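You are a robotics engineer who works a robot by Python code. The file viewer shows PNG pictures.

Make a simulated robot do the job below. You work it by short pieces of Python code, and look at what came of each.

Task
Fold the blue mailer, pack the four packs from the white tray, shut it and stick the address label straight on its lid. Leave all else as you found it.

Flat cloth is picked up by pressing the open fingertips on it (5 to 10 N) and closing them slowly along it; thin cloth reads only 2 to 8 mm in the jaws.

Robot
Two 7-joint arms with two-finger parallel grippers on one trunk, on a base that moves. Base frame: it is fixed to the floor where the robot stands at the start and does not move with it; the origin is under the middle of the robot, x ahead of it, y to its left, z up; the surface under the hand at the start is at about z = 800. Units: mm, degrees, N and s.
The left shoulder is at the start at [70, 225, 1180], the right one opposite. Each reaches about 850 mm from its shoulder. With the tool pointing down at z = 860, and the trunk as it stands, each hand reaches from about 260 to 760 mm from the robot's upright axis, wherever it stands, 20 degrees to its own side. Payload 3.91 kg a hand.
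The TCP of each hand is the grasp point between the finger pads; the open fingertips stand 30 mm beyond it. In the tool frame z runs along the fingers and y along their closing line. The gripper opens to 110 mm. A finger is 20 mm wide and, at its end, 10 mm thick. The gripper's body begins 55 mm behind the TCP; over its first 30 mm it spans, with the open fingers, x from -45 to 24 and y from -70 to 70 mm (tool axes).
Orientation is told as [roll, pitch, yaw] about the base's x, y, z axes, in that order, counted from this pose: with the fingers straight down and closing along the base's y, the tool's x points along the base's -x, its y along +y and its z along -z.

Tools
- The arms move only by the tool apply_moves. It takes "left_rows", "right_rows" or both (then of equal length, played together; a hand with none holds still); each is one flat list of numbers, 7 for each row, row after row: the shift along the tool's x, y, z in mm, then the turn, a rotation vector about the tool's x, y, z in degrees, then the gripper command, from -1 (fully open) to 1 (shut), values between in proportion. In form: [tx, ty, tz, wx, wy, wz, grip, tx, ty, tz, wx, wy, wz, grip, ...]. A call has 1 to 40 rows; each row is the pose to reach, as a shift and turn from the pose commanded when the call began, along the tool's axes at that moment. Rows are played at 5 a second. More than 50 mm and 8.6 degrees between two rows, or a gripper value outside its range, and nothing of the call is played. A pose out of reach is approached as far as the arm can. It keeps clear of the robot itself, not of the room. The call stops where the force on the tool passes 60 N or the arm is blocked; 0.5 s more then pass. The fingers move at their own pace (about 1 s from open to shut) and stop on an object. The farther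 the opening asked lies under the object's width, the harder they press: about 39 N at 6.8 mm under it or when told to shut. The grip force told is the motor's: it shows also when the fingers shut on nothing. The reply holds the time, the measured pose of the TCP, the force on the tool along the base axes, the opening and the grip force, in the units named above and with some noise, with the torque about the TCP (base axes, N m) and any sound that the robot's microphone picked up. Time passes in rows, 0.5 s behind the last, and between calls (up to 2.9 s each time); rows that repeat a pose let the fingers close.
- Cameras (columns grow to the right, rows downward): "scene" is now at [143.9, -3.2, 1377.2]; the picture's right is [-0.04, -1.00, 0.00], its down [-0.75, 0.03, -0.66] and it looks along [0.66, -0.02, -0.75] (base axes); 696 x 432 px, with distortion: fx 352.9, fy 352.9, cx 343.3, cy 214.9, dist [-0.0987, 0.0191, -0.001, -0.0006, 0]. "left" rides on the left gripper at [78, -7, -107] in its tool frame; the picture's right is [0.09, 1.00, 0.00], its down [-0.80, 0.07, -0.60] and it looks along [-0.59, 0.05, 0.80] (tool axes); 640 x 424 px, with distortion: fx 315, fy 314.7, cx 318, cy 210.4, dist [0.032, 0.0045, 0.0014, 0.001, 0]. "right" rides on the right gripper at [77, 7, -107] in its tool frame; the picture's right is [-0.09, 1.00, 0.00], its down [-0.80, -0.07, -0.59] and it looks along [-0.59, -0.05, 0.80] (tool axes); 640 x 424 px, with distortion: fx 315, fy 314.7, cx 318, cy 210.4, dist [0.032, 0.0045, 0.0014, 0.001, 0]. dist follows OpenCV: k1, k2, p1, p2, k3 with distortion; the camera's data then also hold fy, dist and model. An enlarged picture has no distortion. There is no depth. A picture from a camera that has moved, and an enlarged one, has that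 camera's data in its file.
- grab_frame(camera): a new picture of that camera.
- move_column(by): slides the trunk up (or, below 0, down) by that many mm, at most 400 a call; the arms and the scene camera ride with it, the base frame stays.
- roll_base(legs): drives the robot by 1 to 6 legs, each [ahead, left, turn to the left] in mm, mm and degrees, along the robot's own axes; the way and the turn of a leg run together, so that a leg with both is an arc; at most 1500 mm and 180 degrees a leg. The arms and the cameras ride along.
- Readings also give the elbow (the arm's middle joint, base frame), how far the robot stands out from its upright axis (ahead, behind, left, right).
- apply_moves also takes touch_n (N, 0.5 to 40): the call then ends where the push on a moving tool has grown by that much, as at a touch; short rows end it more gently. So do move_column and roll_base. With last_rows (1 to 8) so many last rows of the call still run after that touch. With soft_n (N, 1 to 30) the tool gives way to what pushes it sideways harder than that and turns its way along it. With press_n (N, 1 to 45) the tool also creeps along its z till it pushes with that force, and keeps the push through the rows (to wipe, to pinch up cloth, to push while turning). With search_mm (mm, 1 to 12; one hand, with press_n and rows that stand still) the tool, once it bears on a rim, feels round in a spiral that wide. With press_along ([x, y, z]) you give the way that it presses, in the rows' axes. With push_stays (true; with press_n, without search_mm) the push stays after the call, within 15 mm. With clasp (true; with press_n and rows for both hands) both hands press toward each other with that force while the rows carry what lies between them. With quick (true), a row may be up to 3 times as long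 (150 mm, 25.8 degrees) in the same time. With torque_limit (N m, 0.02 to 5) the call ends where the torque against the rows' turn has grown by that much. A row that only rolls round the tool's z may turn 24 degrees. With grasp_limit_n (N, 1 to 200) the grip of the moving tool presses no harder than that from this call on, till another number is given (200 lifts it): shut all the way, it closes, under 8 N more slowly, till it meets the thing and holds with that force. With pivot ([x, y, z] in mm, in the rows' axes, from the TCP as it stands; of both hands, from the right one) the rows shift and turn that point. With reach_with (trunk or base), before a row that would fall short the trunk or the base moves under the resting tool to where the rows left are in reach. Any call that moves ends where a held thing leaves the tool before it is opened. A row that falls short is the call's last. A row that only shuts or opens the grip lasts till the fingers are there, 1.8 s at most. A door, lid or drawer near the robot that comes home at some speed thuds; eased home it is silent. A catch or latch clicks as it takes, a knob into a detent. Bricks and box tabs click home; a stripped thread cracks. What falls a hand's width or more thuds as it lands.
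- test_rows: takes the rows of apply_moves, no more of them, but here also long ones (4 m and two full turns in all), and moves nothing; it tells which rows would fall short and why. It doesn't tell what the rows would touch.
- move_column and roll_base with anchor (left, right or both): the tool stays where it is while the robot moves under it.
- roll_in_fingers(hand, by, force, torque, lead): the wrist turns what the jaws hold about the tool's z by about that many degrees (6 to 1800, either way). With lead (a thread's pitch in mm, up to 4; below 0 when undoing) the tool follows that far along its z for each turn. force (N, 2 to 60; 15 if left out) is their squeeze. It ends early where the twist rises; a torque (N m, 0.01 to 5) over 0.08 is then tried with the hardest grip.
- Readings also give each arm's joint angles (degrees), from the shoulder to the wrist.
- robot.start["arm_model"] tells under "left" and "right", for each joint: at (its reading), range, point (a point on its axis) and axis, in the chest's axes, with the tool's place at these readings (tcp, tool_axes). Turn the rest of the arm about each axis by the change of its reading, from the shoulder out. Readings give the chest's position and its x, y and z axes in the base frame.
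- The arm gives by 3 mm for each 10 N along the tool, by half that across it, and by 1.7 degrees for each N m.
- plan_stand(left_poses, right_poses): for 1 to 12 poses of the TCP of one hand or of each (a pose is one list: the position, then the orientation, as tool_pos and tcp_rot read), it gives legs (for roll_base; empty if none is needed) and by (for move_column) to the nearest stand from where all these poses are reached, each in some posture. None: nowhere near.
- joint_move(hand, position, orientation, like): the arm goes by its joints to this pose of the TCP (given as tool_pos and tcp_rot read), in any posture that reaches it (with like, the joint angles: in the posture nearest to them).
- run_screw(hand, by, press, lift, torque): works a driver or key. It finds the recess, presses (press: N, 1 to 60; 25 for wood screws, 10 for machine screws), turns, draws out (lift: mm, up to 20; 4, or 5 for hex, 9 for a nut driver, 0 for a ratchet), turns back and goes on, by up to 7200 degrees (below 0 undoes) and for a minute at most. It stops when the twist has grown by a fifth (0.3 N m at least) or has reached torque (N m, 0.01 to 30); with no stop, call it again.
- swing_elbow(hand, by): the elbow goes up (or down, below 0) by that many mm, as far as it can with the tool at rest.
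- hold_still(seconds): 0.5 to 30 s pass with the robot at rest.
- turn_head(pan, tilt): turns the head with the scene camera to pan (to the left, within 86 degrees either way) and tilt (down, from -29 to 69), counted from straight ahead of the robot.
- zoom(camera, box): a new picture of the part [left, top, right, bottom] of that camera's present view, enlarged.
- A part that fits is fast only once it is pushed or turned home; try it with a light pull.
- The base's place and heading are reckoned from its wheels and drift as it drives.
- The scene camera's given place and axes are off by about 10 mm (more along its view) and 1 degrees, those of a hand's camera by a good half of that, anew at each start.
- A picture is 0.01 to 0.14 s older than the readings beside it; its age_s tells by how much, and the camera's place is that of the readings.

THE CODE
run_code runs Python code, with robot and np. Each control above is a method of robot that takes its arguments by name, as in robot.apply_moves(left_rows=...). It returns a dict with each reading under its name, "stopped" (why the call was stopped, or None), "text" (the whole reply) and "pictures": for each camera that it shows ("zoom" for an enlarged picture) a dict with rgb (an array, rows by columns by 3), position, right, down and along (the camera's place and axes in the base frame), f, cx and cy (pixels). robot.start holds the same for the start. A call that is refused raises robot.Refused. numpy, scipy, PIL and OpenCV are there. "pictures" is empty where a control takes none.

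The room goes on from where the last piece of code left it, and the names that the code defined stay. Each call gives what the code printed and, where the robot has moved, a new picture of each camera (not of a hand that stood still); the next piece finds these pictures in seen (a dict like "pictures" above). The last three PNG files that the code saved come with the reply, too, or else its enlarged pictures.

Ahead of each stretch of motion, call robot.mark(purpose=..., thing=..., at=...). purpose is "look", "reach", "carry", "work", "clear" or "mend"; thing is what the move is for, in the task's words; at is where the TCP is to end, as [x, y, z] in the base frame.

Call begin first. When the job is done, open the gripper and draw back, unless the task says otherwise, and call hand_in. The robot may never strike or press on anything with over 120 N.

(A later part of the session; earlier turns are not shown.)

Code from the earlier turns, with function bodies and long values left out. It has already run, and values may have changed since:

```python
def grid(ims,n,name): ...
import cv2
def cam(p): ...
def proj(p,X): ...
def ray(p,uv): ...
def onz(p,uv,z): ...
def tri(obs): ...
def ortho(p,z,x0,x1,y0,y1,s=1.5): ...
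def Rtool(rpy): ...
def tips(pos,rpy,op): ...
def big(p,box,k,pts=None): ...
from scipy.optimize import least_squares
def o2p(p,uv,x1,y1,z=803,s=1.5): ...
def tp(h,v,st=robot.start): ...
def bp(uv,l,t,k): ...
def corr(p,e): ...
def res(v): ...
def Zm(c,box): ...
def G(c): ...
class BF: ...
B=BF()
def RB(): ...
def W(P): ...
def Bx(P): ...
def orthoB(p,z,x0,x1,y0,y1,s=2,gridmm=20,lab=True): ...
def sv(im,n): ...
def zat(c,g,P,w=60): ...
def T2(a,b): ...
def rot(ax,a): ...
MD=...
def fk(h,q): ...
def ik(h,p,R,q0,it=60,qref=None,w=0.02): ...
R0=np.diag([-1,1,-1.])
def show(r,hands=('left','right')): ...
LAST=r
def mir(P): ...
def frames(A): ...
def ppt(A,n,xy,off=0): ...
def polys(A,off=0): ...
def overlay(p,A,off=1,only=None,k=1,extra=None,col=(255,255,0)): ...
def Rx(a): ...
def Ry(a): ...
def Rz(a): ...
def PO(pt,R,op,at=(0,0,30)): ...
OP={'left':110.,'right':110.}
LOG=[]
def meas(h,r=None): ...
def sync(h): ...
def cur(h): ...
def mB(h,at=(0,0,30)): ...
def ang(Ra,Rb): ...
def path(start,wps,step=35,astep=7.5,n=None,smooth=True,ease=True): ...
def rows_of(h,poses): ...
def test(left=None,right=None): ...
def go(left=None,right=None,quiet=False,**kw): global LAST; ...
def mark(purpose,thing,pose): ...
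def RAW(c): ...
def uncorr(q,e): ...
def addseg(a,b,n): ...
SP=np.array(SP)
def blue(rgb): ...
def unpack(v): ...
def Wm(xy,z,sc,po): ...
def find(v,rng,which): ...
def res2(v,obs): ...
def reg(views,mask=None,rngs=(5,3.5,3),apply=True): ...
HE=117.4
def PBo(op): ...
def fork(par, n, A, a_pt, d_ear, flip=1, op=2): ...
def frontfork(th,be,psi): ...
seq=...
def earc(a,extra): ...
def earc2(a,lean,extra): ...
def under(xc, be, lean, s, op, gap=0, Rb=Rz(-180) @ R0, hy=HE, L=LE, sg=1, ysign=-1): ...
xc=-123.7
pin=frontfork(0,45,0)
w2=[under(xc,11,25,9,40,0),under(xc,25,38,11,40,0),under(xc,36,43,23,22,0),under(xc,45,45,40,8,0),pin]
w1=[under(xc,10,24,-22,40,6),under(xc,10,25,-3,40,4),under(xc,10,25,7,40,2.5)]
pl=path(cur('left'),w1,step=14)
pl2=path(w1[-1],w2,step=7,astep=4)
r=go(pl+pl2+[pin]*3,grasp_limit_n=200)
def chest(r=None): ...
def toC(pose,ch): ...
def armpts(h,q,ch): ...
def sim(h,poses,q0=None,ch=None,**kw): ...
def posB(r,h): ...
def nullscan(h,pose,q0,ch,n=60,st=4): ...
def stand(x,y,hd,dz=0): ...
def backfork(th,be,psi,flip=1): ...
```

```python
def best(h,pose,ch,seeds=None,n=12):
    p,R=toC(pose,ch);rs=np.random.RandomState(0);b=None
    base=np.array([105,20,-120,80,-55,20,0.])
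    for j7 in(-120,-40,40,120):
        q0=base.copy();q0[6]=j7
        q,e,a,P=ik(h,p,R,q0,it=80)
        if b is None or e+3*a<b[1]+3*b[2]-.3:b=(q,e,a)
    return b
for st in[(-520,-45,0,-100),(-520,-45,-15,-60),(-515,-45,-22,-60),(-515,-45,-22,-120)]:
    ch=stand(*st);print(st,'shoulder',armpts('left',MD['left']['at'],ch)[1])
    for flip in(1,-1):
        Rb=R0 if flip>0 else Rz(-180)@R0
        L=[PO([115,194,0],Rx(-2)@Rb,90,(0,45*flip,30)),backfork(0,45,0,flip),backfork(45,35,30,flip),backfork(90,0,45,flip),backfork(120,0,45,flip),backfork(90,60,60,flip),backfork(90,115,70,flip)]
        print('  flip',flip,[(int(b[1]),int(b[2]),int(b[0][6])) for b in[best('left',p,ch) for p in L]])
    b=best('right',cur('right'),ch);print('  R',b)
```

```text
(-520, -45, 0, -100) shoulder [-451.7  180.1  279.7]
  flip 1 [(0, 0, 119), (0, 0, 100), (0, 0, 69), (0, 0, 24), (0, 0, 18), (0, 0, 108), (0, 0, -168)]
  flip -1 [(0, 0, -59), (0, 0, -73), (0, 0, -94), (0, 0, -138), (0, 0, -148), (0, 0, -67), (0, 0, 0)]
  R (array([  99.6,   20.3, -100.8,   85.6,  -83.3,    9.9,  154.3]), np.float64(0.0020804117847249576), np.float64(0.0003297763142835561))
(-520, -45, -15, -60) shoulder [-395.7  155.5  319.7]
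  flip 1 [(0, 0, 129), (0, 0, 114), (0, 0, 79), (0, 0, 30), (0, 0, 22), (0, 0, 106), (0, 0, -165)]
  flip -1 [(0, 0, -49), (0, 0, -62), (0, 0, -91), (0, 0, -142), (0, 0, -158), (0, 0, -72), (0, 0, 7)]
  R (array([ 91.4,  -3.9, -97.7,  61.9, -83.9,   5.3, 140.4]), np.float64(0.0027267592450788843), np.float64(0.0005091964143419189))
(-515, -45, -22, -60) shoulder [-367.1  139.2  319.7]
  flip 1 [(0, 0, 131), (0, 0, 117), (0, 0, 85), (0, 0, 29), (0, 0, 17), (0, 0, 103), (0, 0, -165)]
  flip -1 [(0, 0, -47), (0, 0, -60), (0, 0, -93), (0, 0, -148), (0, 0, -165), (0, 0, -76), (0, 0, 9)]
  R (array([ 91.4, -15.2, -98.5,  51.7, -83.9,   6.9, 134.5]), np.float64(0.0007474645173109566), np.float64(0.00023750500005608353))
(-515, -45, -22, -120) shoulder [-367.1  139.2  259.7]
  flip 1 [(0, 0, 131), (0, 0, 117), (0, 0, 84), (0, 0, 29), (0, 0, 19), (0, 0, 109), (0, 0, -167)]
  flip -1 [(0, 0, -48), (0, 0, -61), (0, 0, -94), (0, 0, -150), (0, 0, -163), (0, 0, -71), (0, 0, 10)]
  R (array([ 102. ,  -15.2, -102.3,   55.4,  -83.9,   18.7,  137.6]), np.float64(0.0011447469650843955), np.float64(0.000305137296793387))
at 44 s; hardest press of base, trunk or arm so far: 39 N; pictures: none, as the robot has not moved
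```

```python
q=LAST['left_joint angles']
for f in np.linspace(0,1,6):
    o=sim('left',[cur('left')],q,stand(-520.2,12.9-58*f,-10*f,0))[0];q=o[0];print(round(f,1),o[3][3],end='; ')
def leg_to(x,y,hd):
    rx,ry,rh=LAST['robot x, y, heading'];d=W([x,y,0])[:2]-np.array([rx,ry]);th=B.th+hd-rh
    l=Rz(-rh-th/2)[:2,:2]@d/np.sinc(np.radians(th)/2/np.pi);return [float(l[0]),float(l[1]),float(th)]
lg=leg_to(-520,-45,-10);print(lg)
mark("mend","left forearm off the wall",cur('left'))
r=robot.roll_base(legs=[lg],anchor='both');LAST=r;show(r);print(r['chest position'],r['chest axes'],Bx([*r['robot x, y, heading'][:2],0]))
if not r['stopped']:
    r=robot.move_column(by=-80,anchor='both');LAST=r;show(r);print(r['chest position'],r.get('right_still pressing with'))
```

```text
0.0 [-299.   496.3  397.3]; 0.2 [-306.3  490.8  395.2]; 0.4 [-314.7  484.5  391.6]; 0.6 [-324.3  477.   386.6]; 0.8 [-334.8  468.3  379.9]; 1.0 [-345.9  458.1  371.9]; [5.237593984017301, -57.74893769342549, -10.051021992773979]
t 47.2 stopped: stopped in leg 1: the robot was blocked (left forearm on something outside, left, 1.17 m up); the commanded pose is now the measured one
l tcp [-122.2  171.7   47.1] tip [-122.4  157.1   20.9] rpyB [ 29.1  -0.1 179.4] F [ 0.1  0.6 -0.1] T [0.04, -0.01, -0.01] op 38.8 gf 0.6
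   q [101.0, 64.1, -122.8, 118.7, -44.4, 12.0, -37.8] elbow [-306.2  502.3  394.5]
r tcp [ -12.4 -112.8   32.2] tip [ -12.3 -112.8    2.2] rpyB [ 0.  -0.2  0.8] F [ 1.6 -7.9 15.8] T [-0.01, -0.01, 0.14] op 109.9 gf 0.1
   q [99.8, 24.7, -119.1, 89.6, -65.2, 8.6, 154.1] elbow [-169.1 -321.7  413.5]
  > the left forearm leant on something, up to 34 N
  > hardest press of base, trunk or arm so far: 39 N
  > stops so far: 2
  > stopped in leg 1: the robot was blocked (left forearm on something outside, left, 1.17 m up); the commanded pose is now the measured one
[98.1, 0.5, 1176.2] [[0.958, -0.2869, -0.0033], [0.2869, 0.9579, 0.0044], [0.0019, -0.0051, 1.0]] [-520.5   12.9 -800.7]
at 47 s; hardest press of base, trunk or arm so far: 39 N; pictures: scene, left
```

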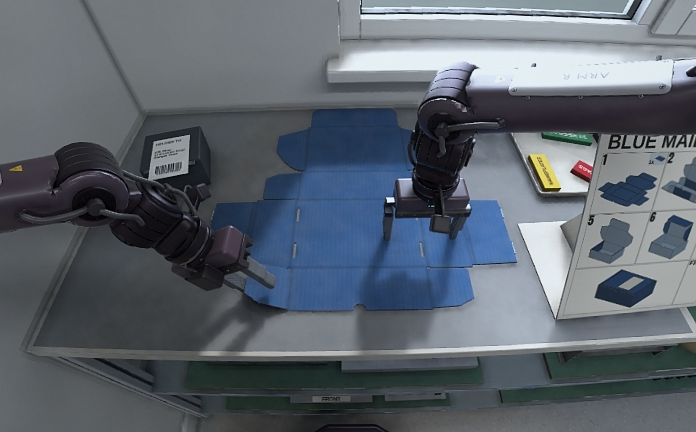

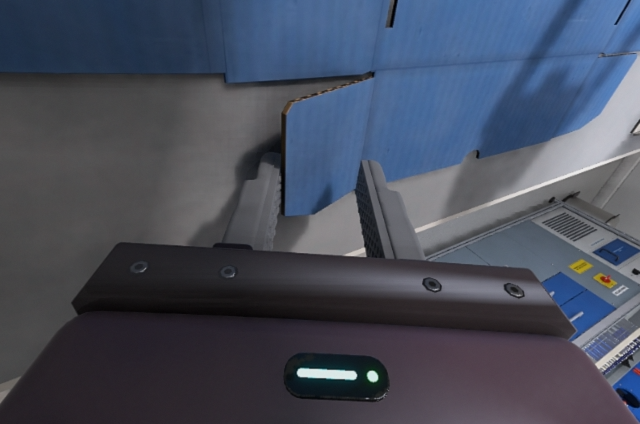

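```python
sync('left')
pl=path(cur('left'),[under(xc,25,12,17,40,0)],step=10,astep=4)
print([x[3][3].round() for x in sim('left',pl)])
mark("mend","left forearm off the wall",pl[-1])
r=go(pl);print(r['chest position'],r['chest axes'])
if not r['stopped']:
    lg=leg_to(-520,-45,-10)
    r=robot.roll_base(legs=[lg],anchor='both');LAST=r;show(r);print(r['chest position'],r['chest axes'],Bx([*r['robot x, y, heading'][:2],0]))
if not r['stopped']:
    r=robot.move_column(by=-80,anchor='both');LAST=r;show(r);print(r['chest position'],r.get('right_still pressing with'))
```

```text
[array([-295.,  487.,  399.]), array([-284.,  480.,  403.]), array([-272.,  471.,  409.]), array([-260.,  461.,  414.]), array([-251.,  452.,  418.])]
t 48.1 stopped: stopped in row 3 (left hand): the arm was blocked (forearm on something outside); the commanded pose is now the measured one
l tcp [-123.2  175.7   45.9] tip [-123.4  162.1   19.1] rpyB [ 26.8  -0.1 179.3] F [-0.2  1.1  0.6] T [0.02, -0.01, 0.01] op 39.8 gf 0.6
   q [101.5, 62.5, -122.5, 118.9, -46.3, 10.3, -36.2] elbow [-298.3  499.2  394.3]
  > left joints allow a turn about the tool's z of: [140.0, -210.0]
  > the left forearm leant on something, up to 36 N
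  > hardest press of base, trunk or arm so far: 39 N
  > stops so far: 3
  > stopped in row 3 (left hand): the arm was blocked (forearm on something outside); the commanded pose is now the measured one
[100.1, 4.4, 1175.9] [[0.9584, -0.2854, -0.0031], [0.2854, 0.9584, 0.0015], [0.0026, -0.0024, 1.0]]
at 48 s; hardest press of base, trunk or arm so far: 39 N; pictures: scene, right
```

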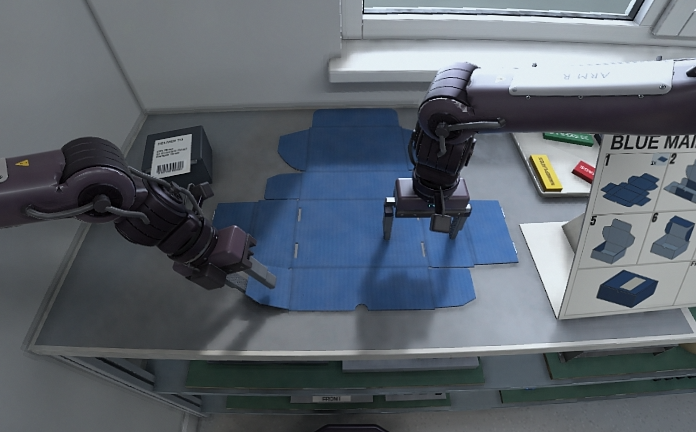

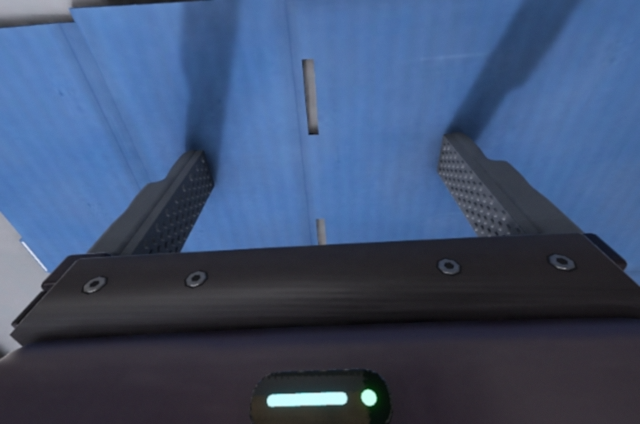

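```python
sync('left')
pl=path(cur('left'),[under(xc,25,12,17,40,0)],step=20,astep=6,ease=False)
r=go(pl+pl[-1:]);print(r['chest position'],r['chest axes'])
```

```text
t 50.1 stopped: None
l tcp [-124.5  167.    49.3] tip [-124.5  160.7   20. ] rpyB [  12.2    0.  -179.7] F [-0.1  0.3 -0.9] T [0.04, 0.02, 0.01] op 39.8 gf 0.1
   q [103.9, 50.6, -120.7, 120.4, -57.2, 2.3, -22.8] elbow [-250.7  460.3  410.5]
  > left joints allow a turn about the tool's z of: [150.0, -200.0]
  > the left forearm leant on something, up to 14 N
  > hardest press of base, trunk or arm so far: 39 N
  > stops so far: 3
[101.5, 5.8, 1176.1] [[0.9582, -0.2861, -0.0042], [0.2861, 0.9582, -0.0006], [0.0042, -0.0007, 1.0]]
at 50 s; hardest press of base, trunk or arm so far: 39 N; pictures: scene, left
```

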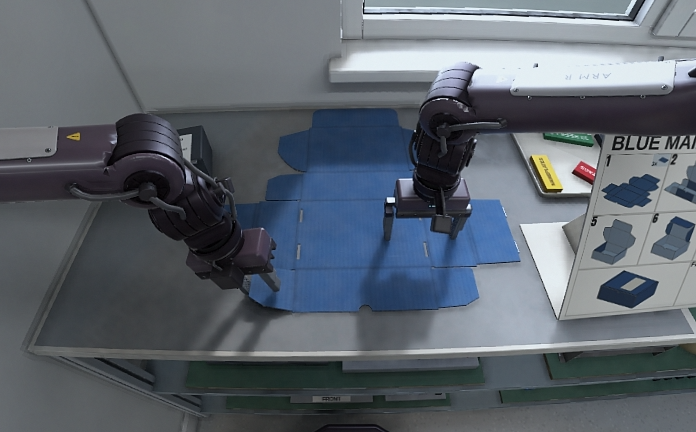

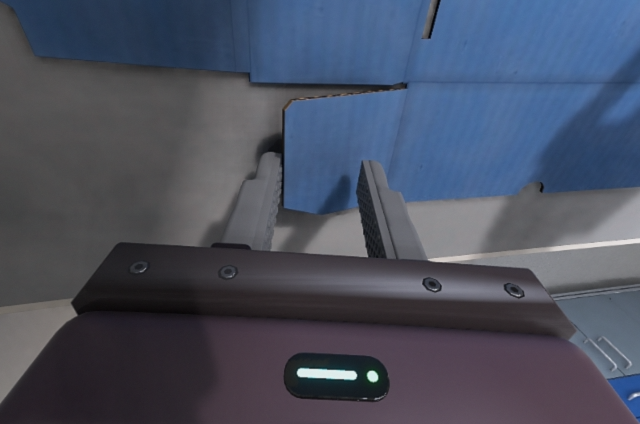

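```python
show(LAST,['right']);print(LAST.get('right_still pressing with'))
lg=leg_to(-520,-45,-10)
mark("mend","stand clear of the left wall",cur('left'))
r=robot.roll_base(legs=[lg],anchor='both');LAST=r;show(r);print(r['chest position'],Bx([*r['robot x, y, heading'][:2],0]))
if not r['stopped']:
    r=robot.move_column(by=-80,anchor='both');LAST=r;show(r);print(r['chest position'],r.get('right_still pressing with'))
```

```text
t 50.1 stopped: None
r tcp [ -12.  -109.9   31.6] tip [ -12.  -109.9    1.6] rpyB [ 0.  -0.1  0.7] F [ 0.5 -1.2  2.3] T [0.02, 0.03, 0.02] op 110.0 gf 0.0
   q [99.7, 25.1, -118.9, 89.8, -65.1, 8.6, 153.8] elbow [-172.2 -325.   413.7]
  > left joints allow a turn about the tool's z of: [150.0, -200.0]
  > the left forearm leant on something, up to 14 N
  > hardest press of base, trunk or arm so far: 39 N
  > stops so far: 3
None
t 52.1 stopped: None
l tcp [-122.6  168.2   47.6] tip [-122.6  162.    18.2] rpyB [  11.9    0.  -179.9] F [-0.6  0.5 -0.1] T [0.01, 0.02, -0.01] op 39.7 gf 0.0
   q [109.4, 79.8, -125.9, 126.4, -64.5, -0.3, -36.2] elbow [-298.   437.8  386.6]
r tcp [ -12.4 -109.4   33. ] tip [ -12.3 -109.4    3. ] rpyB [-0.  -0.2  0.7] F [-1.2 -1.2  1.8] T [0.09, 0.06, 0.01] op 109.9 gf 0.0
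   q [95.8, 0.1, -115.4, 71.0, -67.4, 13.3, 151.8] elbow [-191.6 -312.3  402.4]
  > hardest press of base, trunk or arm so far: 39 N
  > stops so far: 3
[82.8, -50.9, 1176.2] [-520.2  -44.3 -800.7]
t 54.0 stopped: None
l tcp [-124.2  168.7   47.2] tip [-124.2  162.4   17.9] rpyB [  12.     0.  -179.9] F [0.2 0.1 0.5] T [-0.0, -0.02, 0.02] op 39.7 gf 0.0
   q [122.0, 82.1, -120.7, 131.0, -77.8, 10.0, -31.1] elbow [-311.6  445.1  316.8]
r tcp [ -11.1 -108.2   34.3] tip [ -11.  -108.2    4.3] rpyB [ 0.  -0.2  0.8] F [-0.2 -0.9 -0.9] T [0.02, -0.0, 0.0] op 110.0 gf 0.1
   q [104.3, 2.2, -110.7, 75.2, -73.9, 18.5, 152.5] elbow [-199.6 -321.8  363. ]
  > hardest press of base, trunk or arm so far: 39 N
  > stops so far: 3
[84.5, -49.5, 1097.7] None
at 54 s; hardest press of base, trunk or arm so far: 39 N; pictures: scene
```

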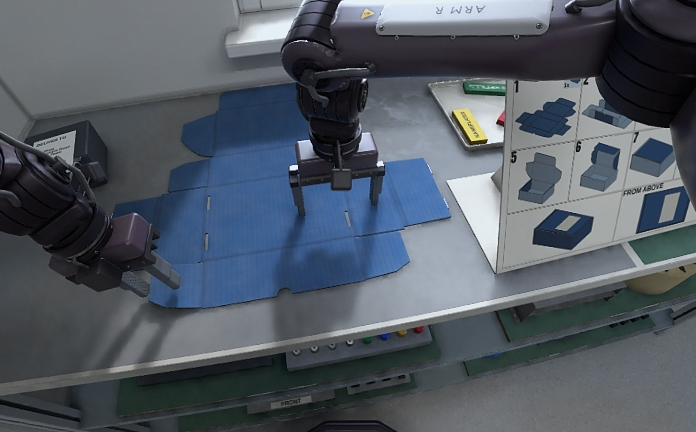

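```python
sync('left');sync('right')
mark("work","blue mailer (hold its base down)",cur('right'))
r=go(right=[cur('right')]*7,press_n=25,push_stays=True)
mk=~((SP[:,0]<-80)&(SP[:,1]>120))
zs=Zm('scene',[100,70,470,320])
reg([zs],mask=mk,rngs=(12,8,5,3));reg([G('left')],mask=mk,apply=False);reg([G('right')],mask=mk,apply=False)
def overlay(p,A,off=1,only=None,k=1,extra=None,col=(255,255,0),sp=2.5):
    im=cv2.resize(p['rgb'],None,fx=k,fy=k,interpolation=cv2.INTER_CUBIC).copy()
    L=[(P,col) for n,P in polys(A,off).items() if only is None or n in only]+[(P,(255,60,60)) for P in (extra or [])]
    for P,c in L:
        Q=np.concatenate([np.linspace(P[i],P[(i+1)%len(P)],max(2,int(np.linalg.norm(P[i]-P[(i+1)%len(P)])/sp))) for i in range(len(P))])
        for u,v in (proj(p,W(Q))+.5)*k-.5:
            if 0<=u<im.shape[1]-2 and 0<=v<im.shape[0]-2: im[int(round(v)):int(round(v))+2,int(round(u)):int(round(u))+2]=c
    return im
sv(overlay(zs,{'eFL':15},k=2,sp=5),'a.png');sv(overlay(Zm('left',[170,20,490,240]),{'eFL':15},k=2,extra=[polys({'eFL':a},1)['eFL'] for a in(20,)]),'b.png')
show(LAST)
```

```text
t 55.5 stopped: None
r tcp [ -11.1 -108.3   32.8] tip [ -10.9 -108.3    2.8] rpyB [ 0.  -0.3  0.8] F [-3.5 -3.3 24.5] T [0.0, 0.14, 0.05] op 109.9 gf 0.1
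   q [103.8, 1.9, -110.8, 74.1, -73.8, 18.6, 151.8] elbow [-201.8 -320.4  363. ]
  > right joints allow a turn about the tool's z of: [20.0, -350.0]
  > hardest press of base, trunk or arm so far: 39 N
  > stops so far: 3
reg 92 [588.73, -159.98, -15.18] was [ 591.1 -154.8] -16.75 rms 0.18
reg 28 [590.37, -160.26, -15.15] was [ 588.7 -160. ] -15.18 rms 0.16
reg 15 [586.51, -157.98, -14.81] was [ 588.7 -160. ] -15.18 rms 0.28
t 55.5 stopped: None
l tcp [-120.   177.5   48.4] tip [-120.1  171.2   19.1] rpyB [ 12.    0.  178.5] F [ 0.5  0.4 -0.6] T [0.03, 0.04, -0.01] op 39.7 gf 0.1
   q [121.7, 81.8, -120.8, 130.5, -77.5, 9.9, -31.3] elbow [-295.6  458.   318.4]
r tcp [ -13.1 -102.3   32.8] tip [ -12.9 -102.3    2.8] rpyB [ 0.  -0.3 -0.8] F [-3.6 -3.2 24.5] T [0.0, 0.14, 0.05] op 109.9 gf 0.1
   q [103.8, 1.9, -110.8, 74.1, -73.8, 18.6, 151.8] elbow [-209.6 -309.1  363. ]
  > right joints allow a turn about the tool's z of: [20.0, -350.0]
  > hardest press of base, trunk or arm so far: 39 N
  > stops so far: 3
at 56 s; hardest press of base, trunk or arm so far: 39 N; pictures: scene, a.png, b.png
```

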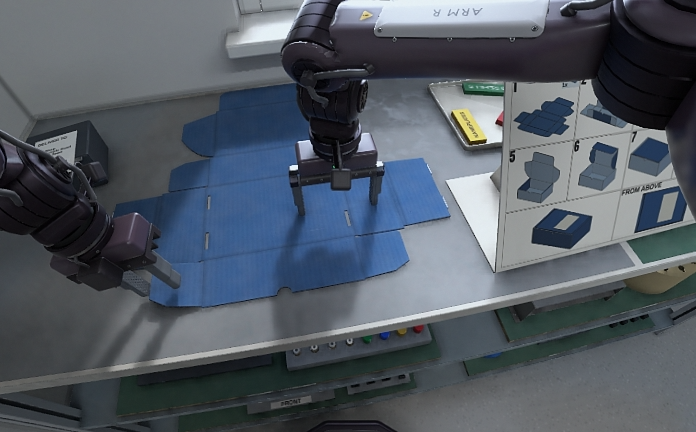

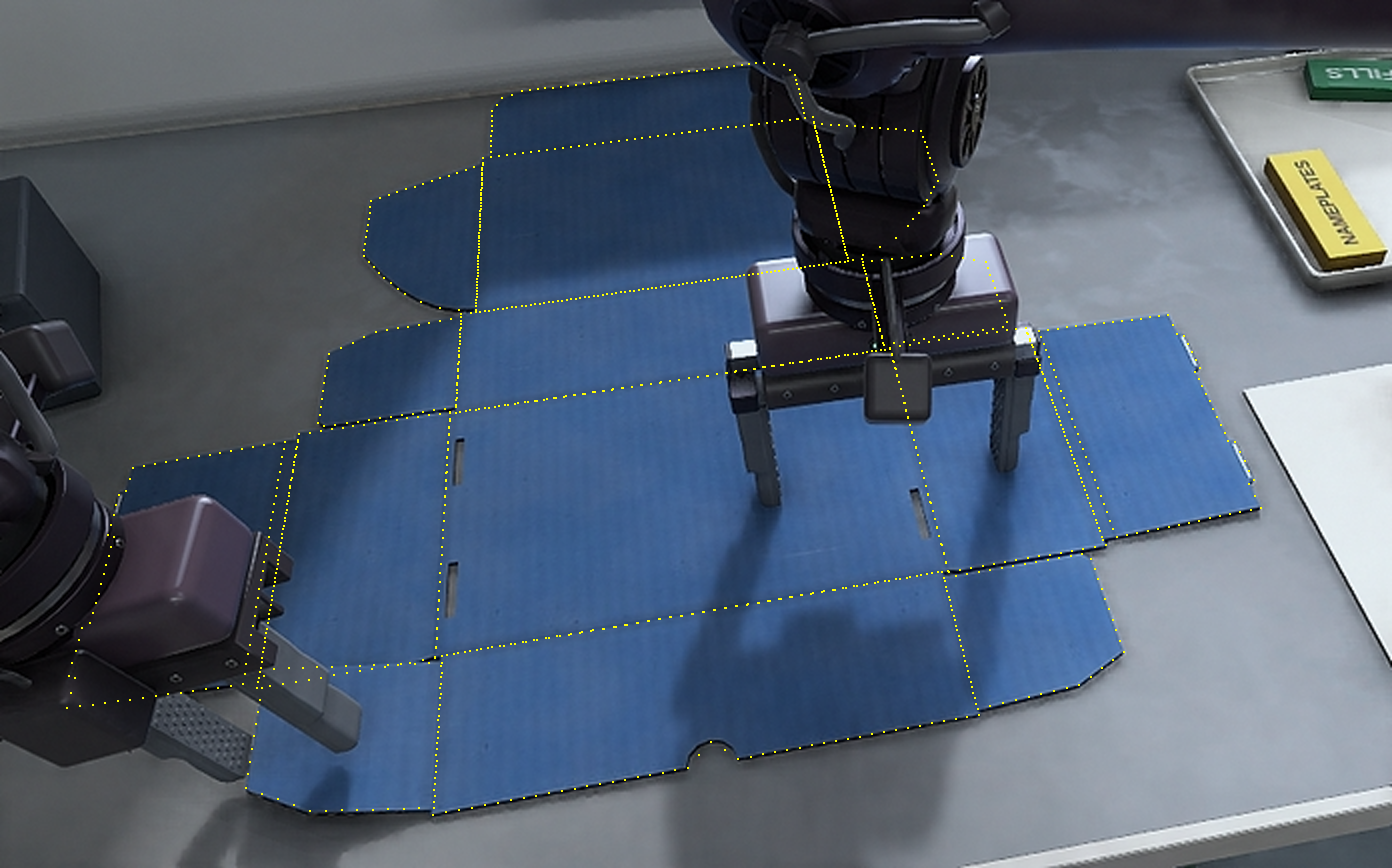

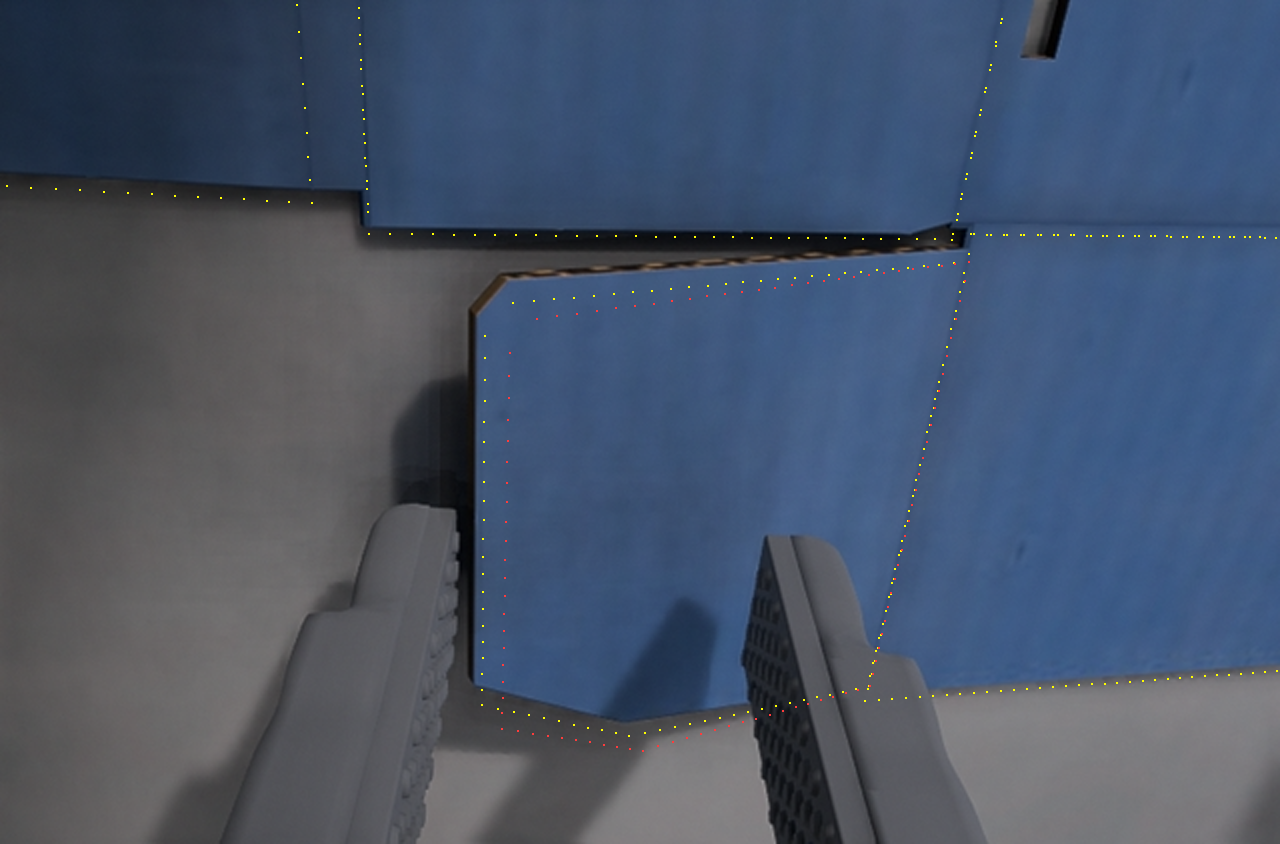

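```python
B.c[:2]+=[0.8,-0.15]
w1=[under(xc,13,22,9,40,2)]
w2=[under(xc,14,25,10,40,0),under(xc,25,38,12,40,0),under(xc,36,43,23,22,0),under(xc,45,45,40,8,0),frontfork(0,45,0)]
pl=path(cur('left'),w1,step=6,astep=4,ease=False)+path(w1[-1],w2,step=7,astep=4)
def elb(h,pl):
    o=sim(h,pl);e=np.array([x[3][3] for x in o]);q=np.array([x[0] for x in o])
    print(h,'err',max(x[1] for x in o).round(1),max(x[2] for x in o).round(1),'elbow min',e.min(0),'max',e.max(0),'\n  qmin',q.min(0),'qmax',q.max(0));return o
elb('left',pl);test(pl)
pin=w2[-1]
mark("reach","blue mailer's front-left ear",pin)
r=go(pl+[pin]*3)
print(np.array(r.get('left_mean force',[0,0,0]))@RB())
sv(overlay(Zm('scene',[90,190,290,320]),{'eFL':45},k=2,sp=4),'a.png')
```

```text
left err 0.2 0.0 elbow min [-387.5  464.9  263.6] max [-308.   481.4  312.4] 
  qmin [ 118.9   83.9 -126.8  124.9  -75.    10.8  -49. ] qmax [ 120.9  101.9 -121.3  129.3  -58.3   26.7  -33.7]
test: every row is in reach
t 58.4 stopped: None
l tcp [-123.3  163.3   48.7] tip [-123.1  142.2   27.3] rpyB [  44.6    0.1 -179.7] F [-3.4  8.4  7.1] T [0.06, -0.09, 0.08] op 2.3 gf 38.6
   q [116.8, 102.2, -123.3, 125.9, -59.4, 26.8, -48.5] elbow [-386.2  478.7  266.2]
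  > left joints allow a turn about the tool's z of: [120.0, -220.0]
  > hardest press of base, trunk or arm so far: 39 N
  > stops so far: 3
[-3.3  8.9  5.9]
at 58 s; hardest press of base, trunk or arm so far: 39 N; pictures: scene, left, a.png
```

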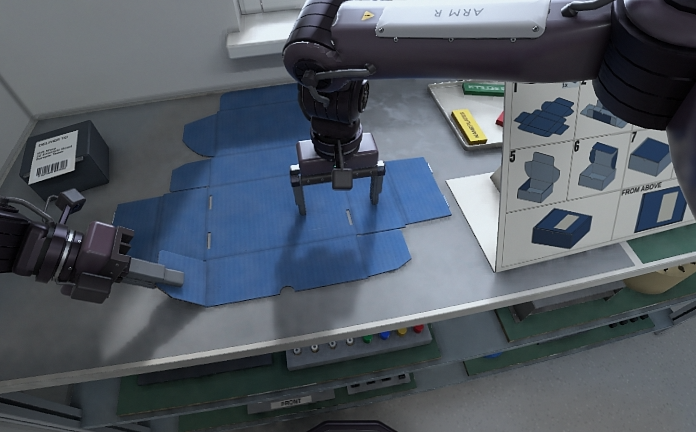

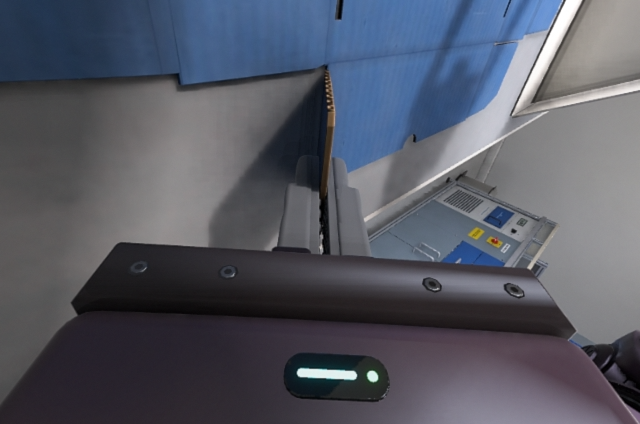

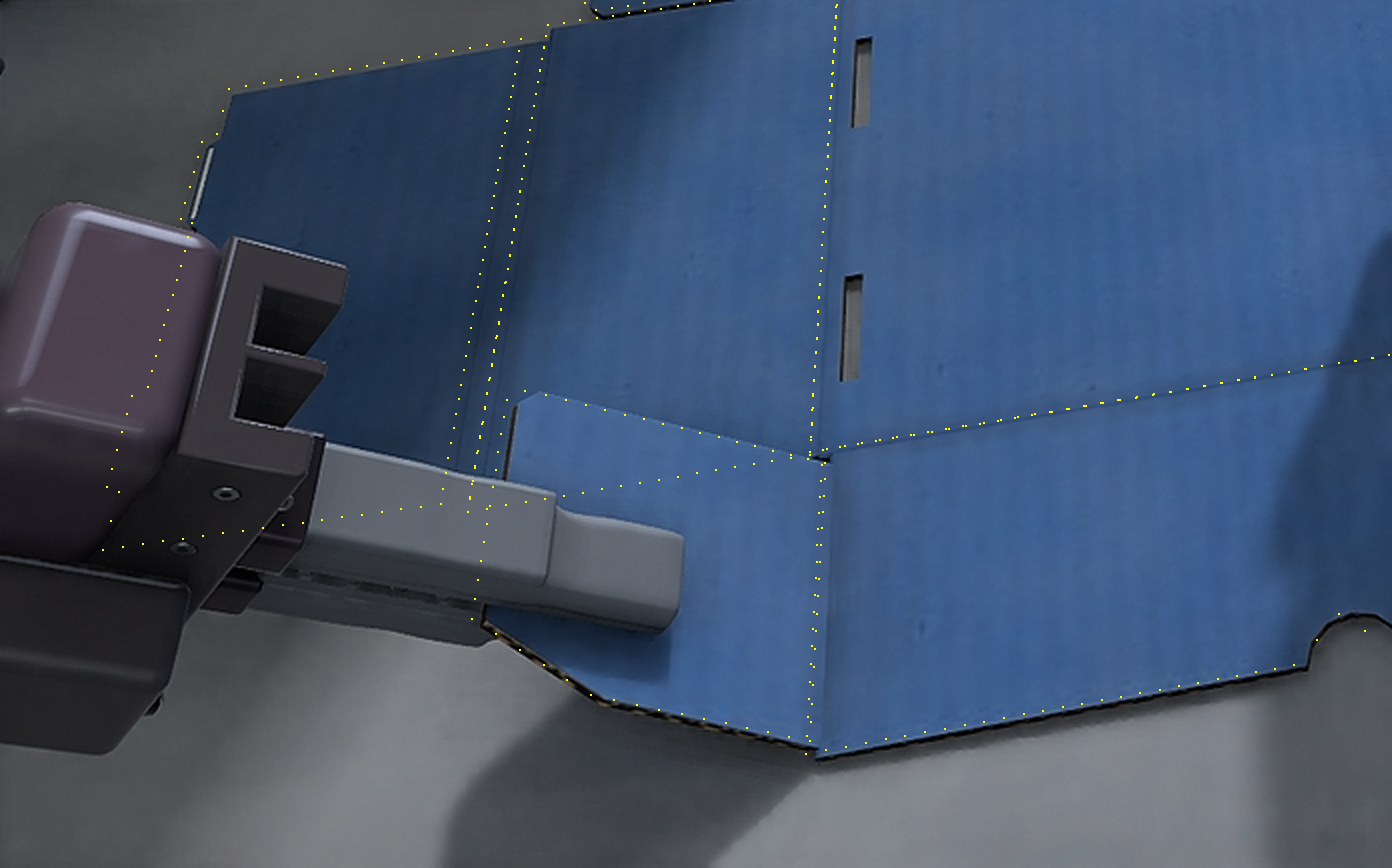

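```python
B.c[:2]+=RB()[:2,:2]@np.array([-0.7,-1.2])
def ff(th,op=4,fn=None,lean=45):
    t=np.radians(th);l=np.radians(lean)
    be=np.degrees(np.arctan2(np.cos(l)*np.cos(t),np.sin(l)));psi=np.degrees(np.arcsin(np.cos(l)*np.sin(t)))
    p=(fn or frontfork)(th,be,psi);return (p[0],p[1],op)
pl=[ff(0)]*2+[ff(t) for t in(2,6,12,19,26,33,40,47,54,61,68,75,81,86,90,90,90)]
elb('left',pl);test(pl)
mark("work","blue mailer's front wall",pl[-1])
r=go(pl,touch_n=22)
print(np.array(r.get('left_mean force',[0,0,0]))@RB());show(r,['right'])
sv(overlay(Zm('scene',[100,150,450,330]),{'F':90},k=2,sp=4),'a.png')
```

```text
left err 0.2 0.0 elbow min [-382.8  479.5  266.8] max [-347.3  484.1  284.5] 
  qmin [ 116.5   93.  -126.2  115.9  -58.3   26.6  -48. ] qmax [ 119.8  100.6 -123.9  125.3  -56.9   32.    41.8]
test: every row is in reach
Traceback (most recent call last):
  File "code44", line 9, in <module>
    r=go(pl,touch_n=22)
  File "code17", line 50, in go
    r=robot.apply_moves(**{h+'_rows':rows_of(h,H[h][i:i+40]) for h in H},**kw);LAST=r;LOG.append(r)
Refused: row 14 steps farther than a row can; nothing moved
at 58 s; hardest press of base, trunk or arm so far: 39 N; pictures: scene
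```

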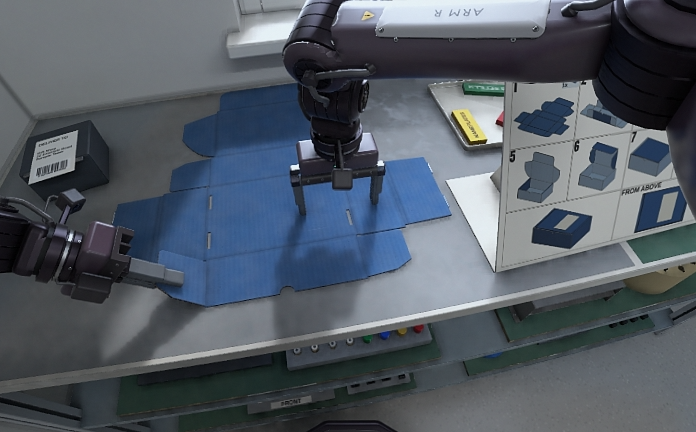

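```python
pl=[ff(0)]*2+[ff(t) for t in(2,6,12,19,26,33,40,47,53,59,65,71,76,81,86,90,90,90)]
r=go(pl,touch_n=22)
print(np.array(r.get('left_mean force',[0,0,0]))@RB());show(r,['right'])
sv(overlay(Zm('scene',[100,150,450,330]),{'F':90},k=2,sp=4),'a.png')
```

```text
t 62.8 stopped: None
l tcp [-75.9 178.1  59.6] tip [-75.7 156.9  38.4] rpyB [  0.6 -45.  -90.3] F [ 0.8 10.4 -3.9] T [0.13, -0.24, -0.13] op 6.0 gf 12.9
   q [114.6, 94.6, -120.1, 116.8, -57.9, 31.8, 40.8] elbow [-349.7  476.8  284.5]
  > left joints allow a turn about the tool's z of: [210.0, -130.0]
  > hardest press of base, trunk or arm so far: 39 N
  > stops so far: 3
[-0.  10.2 -3. ]
t 62.8 stopped: None
r tcp [ -11.8 -102.3   32.8] tip [ -11.5 -102.1    2.8] rpyB [ 0.5 -0.5 -0.7] F [-1.1 -7.9 26.9] T [0.37, 0.09, 0.28] op 110.0 gf 0.2
   q [103.8, 2.8, -110.6, 74.7, -73.4, 18.4, 151.5] elbow [-209.6 -312.   363.6]
  > left joints allow a turn about the tool's z of: [210.0, -130.0]
  > hardest press of base, trunk or arm so far: 39 N
  > stops so far: 3
at 63 s; hardest press of base, trunk or arm so far: 39 N; pictures: scene, left, a.png
```

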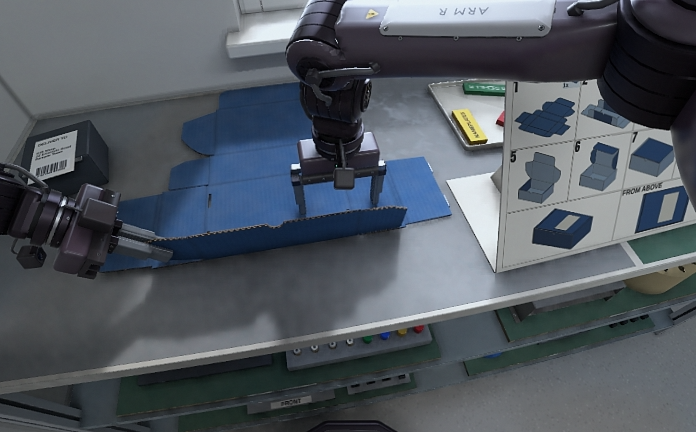

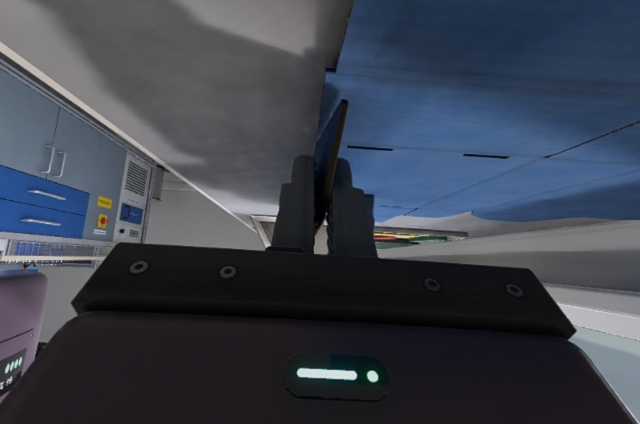

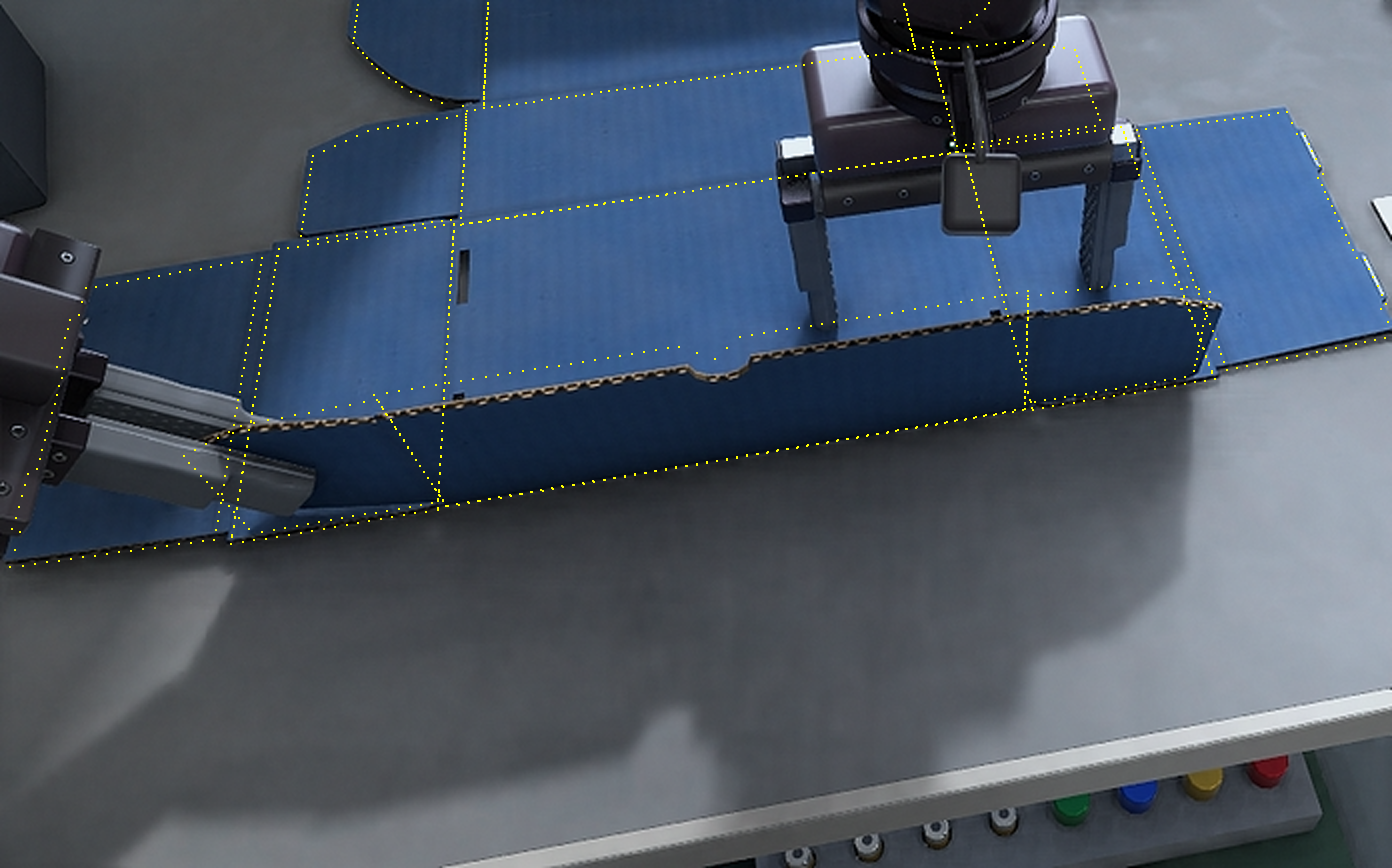

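```python
def solve(Z,picks,A,free,k=2,off=0):
    def f(x):
        AA=dict(A);AA.update(zip(free,x))
        return np.concatenate([(proj(Z,W(ppt(AA,n,xy,off)))[0]+.5)*k-.5-np.array(uv) for n,xy,uv in picks])
    so=least_squares(f,[A.get(n,0) for n in free]);print(dict(zip(free,so.x.round(1).tolist())),'res',so.fun.round(0));return dict(zip(free,so.x))
Z=Zm('scene',[100,150,450,330])
solve(Z,[('F',(-154.3,-117.4),(1030,314)),('F',(-154.3,11),(689,369))],{'F':85},['F'])
def sh(p,d,op=None): return (p[0]+np.array(d,float),p[1],p[2] if op is None else op)
def f2(th,be=0,psi=45,dy=3,op=4): return sh(frontfork(th,be,psi),[0,dy,0],op)
pl=[f2(t,dy=d) for t,d in((93,1),(98,2),(103,3),(108,3),(112,3),(112,3),(112,3))]
mark("work","blue mailer's front wall",pl[-1])
r=go(pl,touch_n=22);print(np.array(r.get('left_mean force',[0,0,0]))@RB())
Z1=Zm('scene',[100,150,450,330]);sv(overlay(Z1,{'F':104},k=2,sp=4),'a.png')
pl=[f2(t) for t in(107,101,95,91,88,88,88)]
r=go(pl);print(np.array(r.get('left_mean force',[0,0,0]))@RB())
Z=Zm('scene',[100,150,450,330]);sv(overlay(Z,{'F':90},k=2,sp=4),'b.png')
```

```text
{'F': 83.0} res [ 4. -1. -9.  1.]
t 64.4 stopped: None
l tcp [-56.8 179.1  55.8] tip [-64.5 157.8  36.1] rpyB [-28.9 -41.3 -69.9] F [-1.4  2.9 -3.3] T [-0.1, -0.22, 0.0] op 5.6 gf 10.4
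   q [109.9, 77.7, -121.2, 99.5, -63.3, 49.4, 48.1] elbow [-272.7  449.8  313.3]
  > left joints allow a turn about the tool's z of: [220.0, -120.0]
  > hardest press of base, trunk or arm so far: 39 N
  > stops so far: 3
[-0.9  2.9 -3.9]
t 66.7 stopped: stopped in row 7 (left hand): the held thing left the tool; the commanded pose is now the measured one
l tcp [-77.6 177.   60.3] tip [-76.6 155.7  39.1] rpyB [  3.6 -45.  -92.4] F [-0.8  1.4 -3.4] T [-0.03, -0.12, -0.08] op 6.2 gf 4.4
   q [111.2, 96.2, -117.1, 118.2, -56.6, 30.5, 39.6] elbow [-358.5  477.8  282.1]
  > left joints allow a turn about the tool's z of: [210.0, -130.0]
  > hardest press of base, trunk or arm so far: 39 N
  > stops so far: 3
  > stopped in row 7 (left hand): the held thing left the tool; the commanded pose is now the measured one
[ 0.4  3.8 -4.4]
at 67 s; hardest press of base, trunk or arm so far: 39 N; pictures: scene, left, a.png, b.png
```

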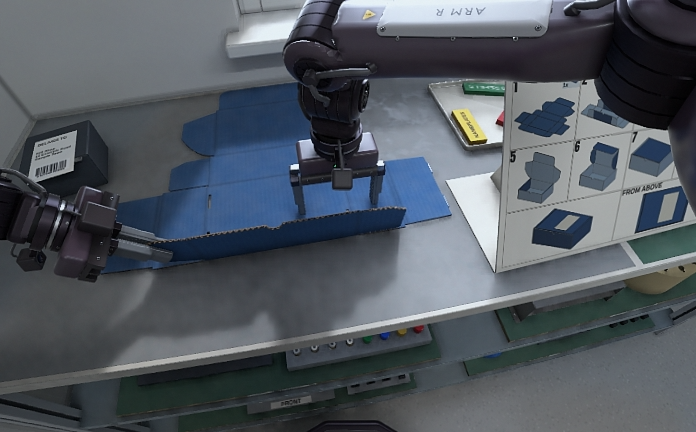

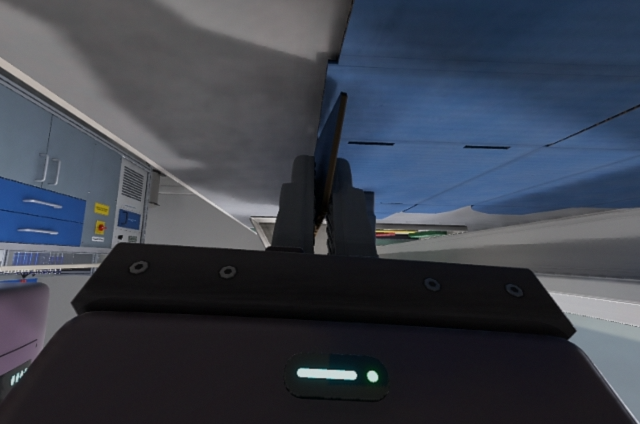

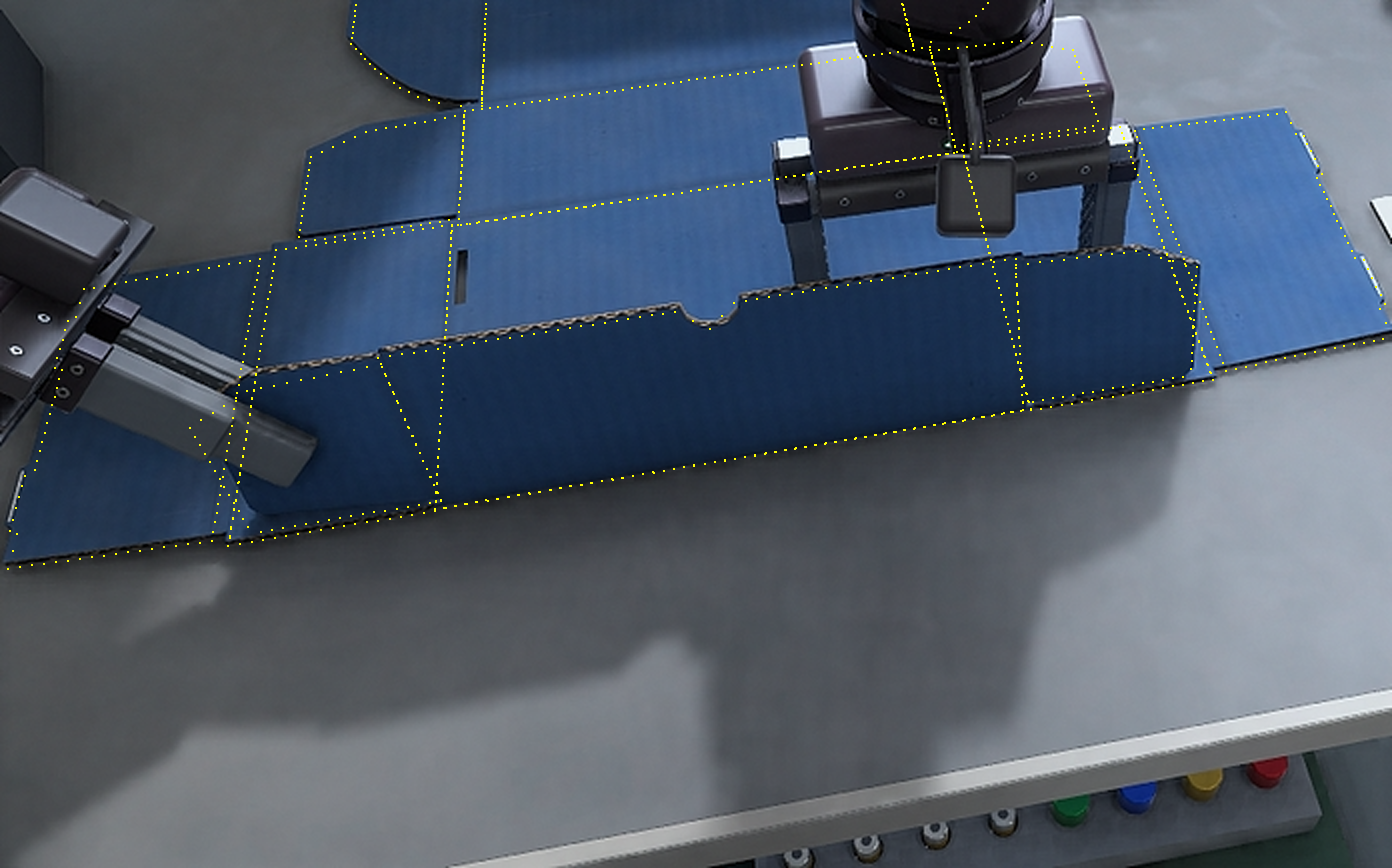

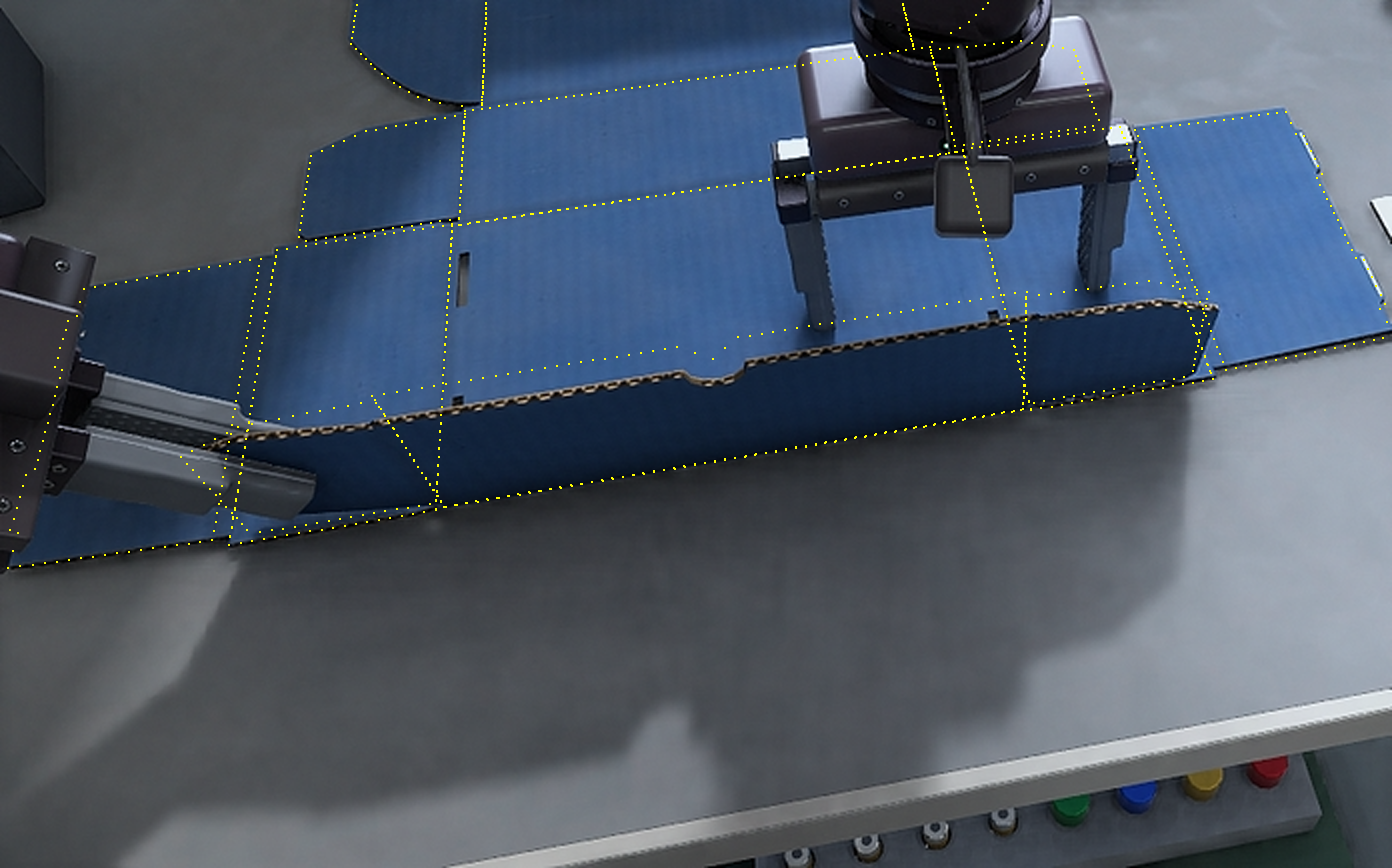

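```python
solve(Z,[('F',(-154.3,-117.4),(1028,318)),('F',(-154.3,11),(685,373))],{'F':85},['F'])
c=cur('left')
mark("look","blue mailer's front wall (spring-back)",c)
r=go([(c[0],c[1],o) for o in(20,40,60,70,70,70)]);print(np.array(r.get('left_mean force',[0,0,0]))@RB())
Z=Zm('scene',[100,150,450,330]);sv(overlay(Z,{'F':70},k=2,sp=4),'b.png')
```

```text
{'F': 82.0} res [ 4. -1. -7.  1.]
t 70.1 stopped: None
l tcp [-76.3 177.   59.5] tip [-75.4 155.7  38.4] rpyB [  3.1 -45.1 -91.9] F [-0.6 -0.1  1. ] T [-0.03, 0.0, -0.01] op 69.6 gf 0.2
   q [111.1, 96.0, -117.0, 117.9, -56.5, 30.7, 40.0] elbow [-360.1  477.8  280.8]
  > left joints allow a turn about the tool's z of: [210.0, -130.0]
  > hardest press of base, trunk or arm so far: 39 N
  > stops so far: 3
[-0.3  0.4 -0.6]
at 70 s; hardest press of base, trunk or arm so far: 39 N; pictures: scene, left, b.png
```

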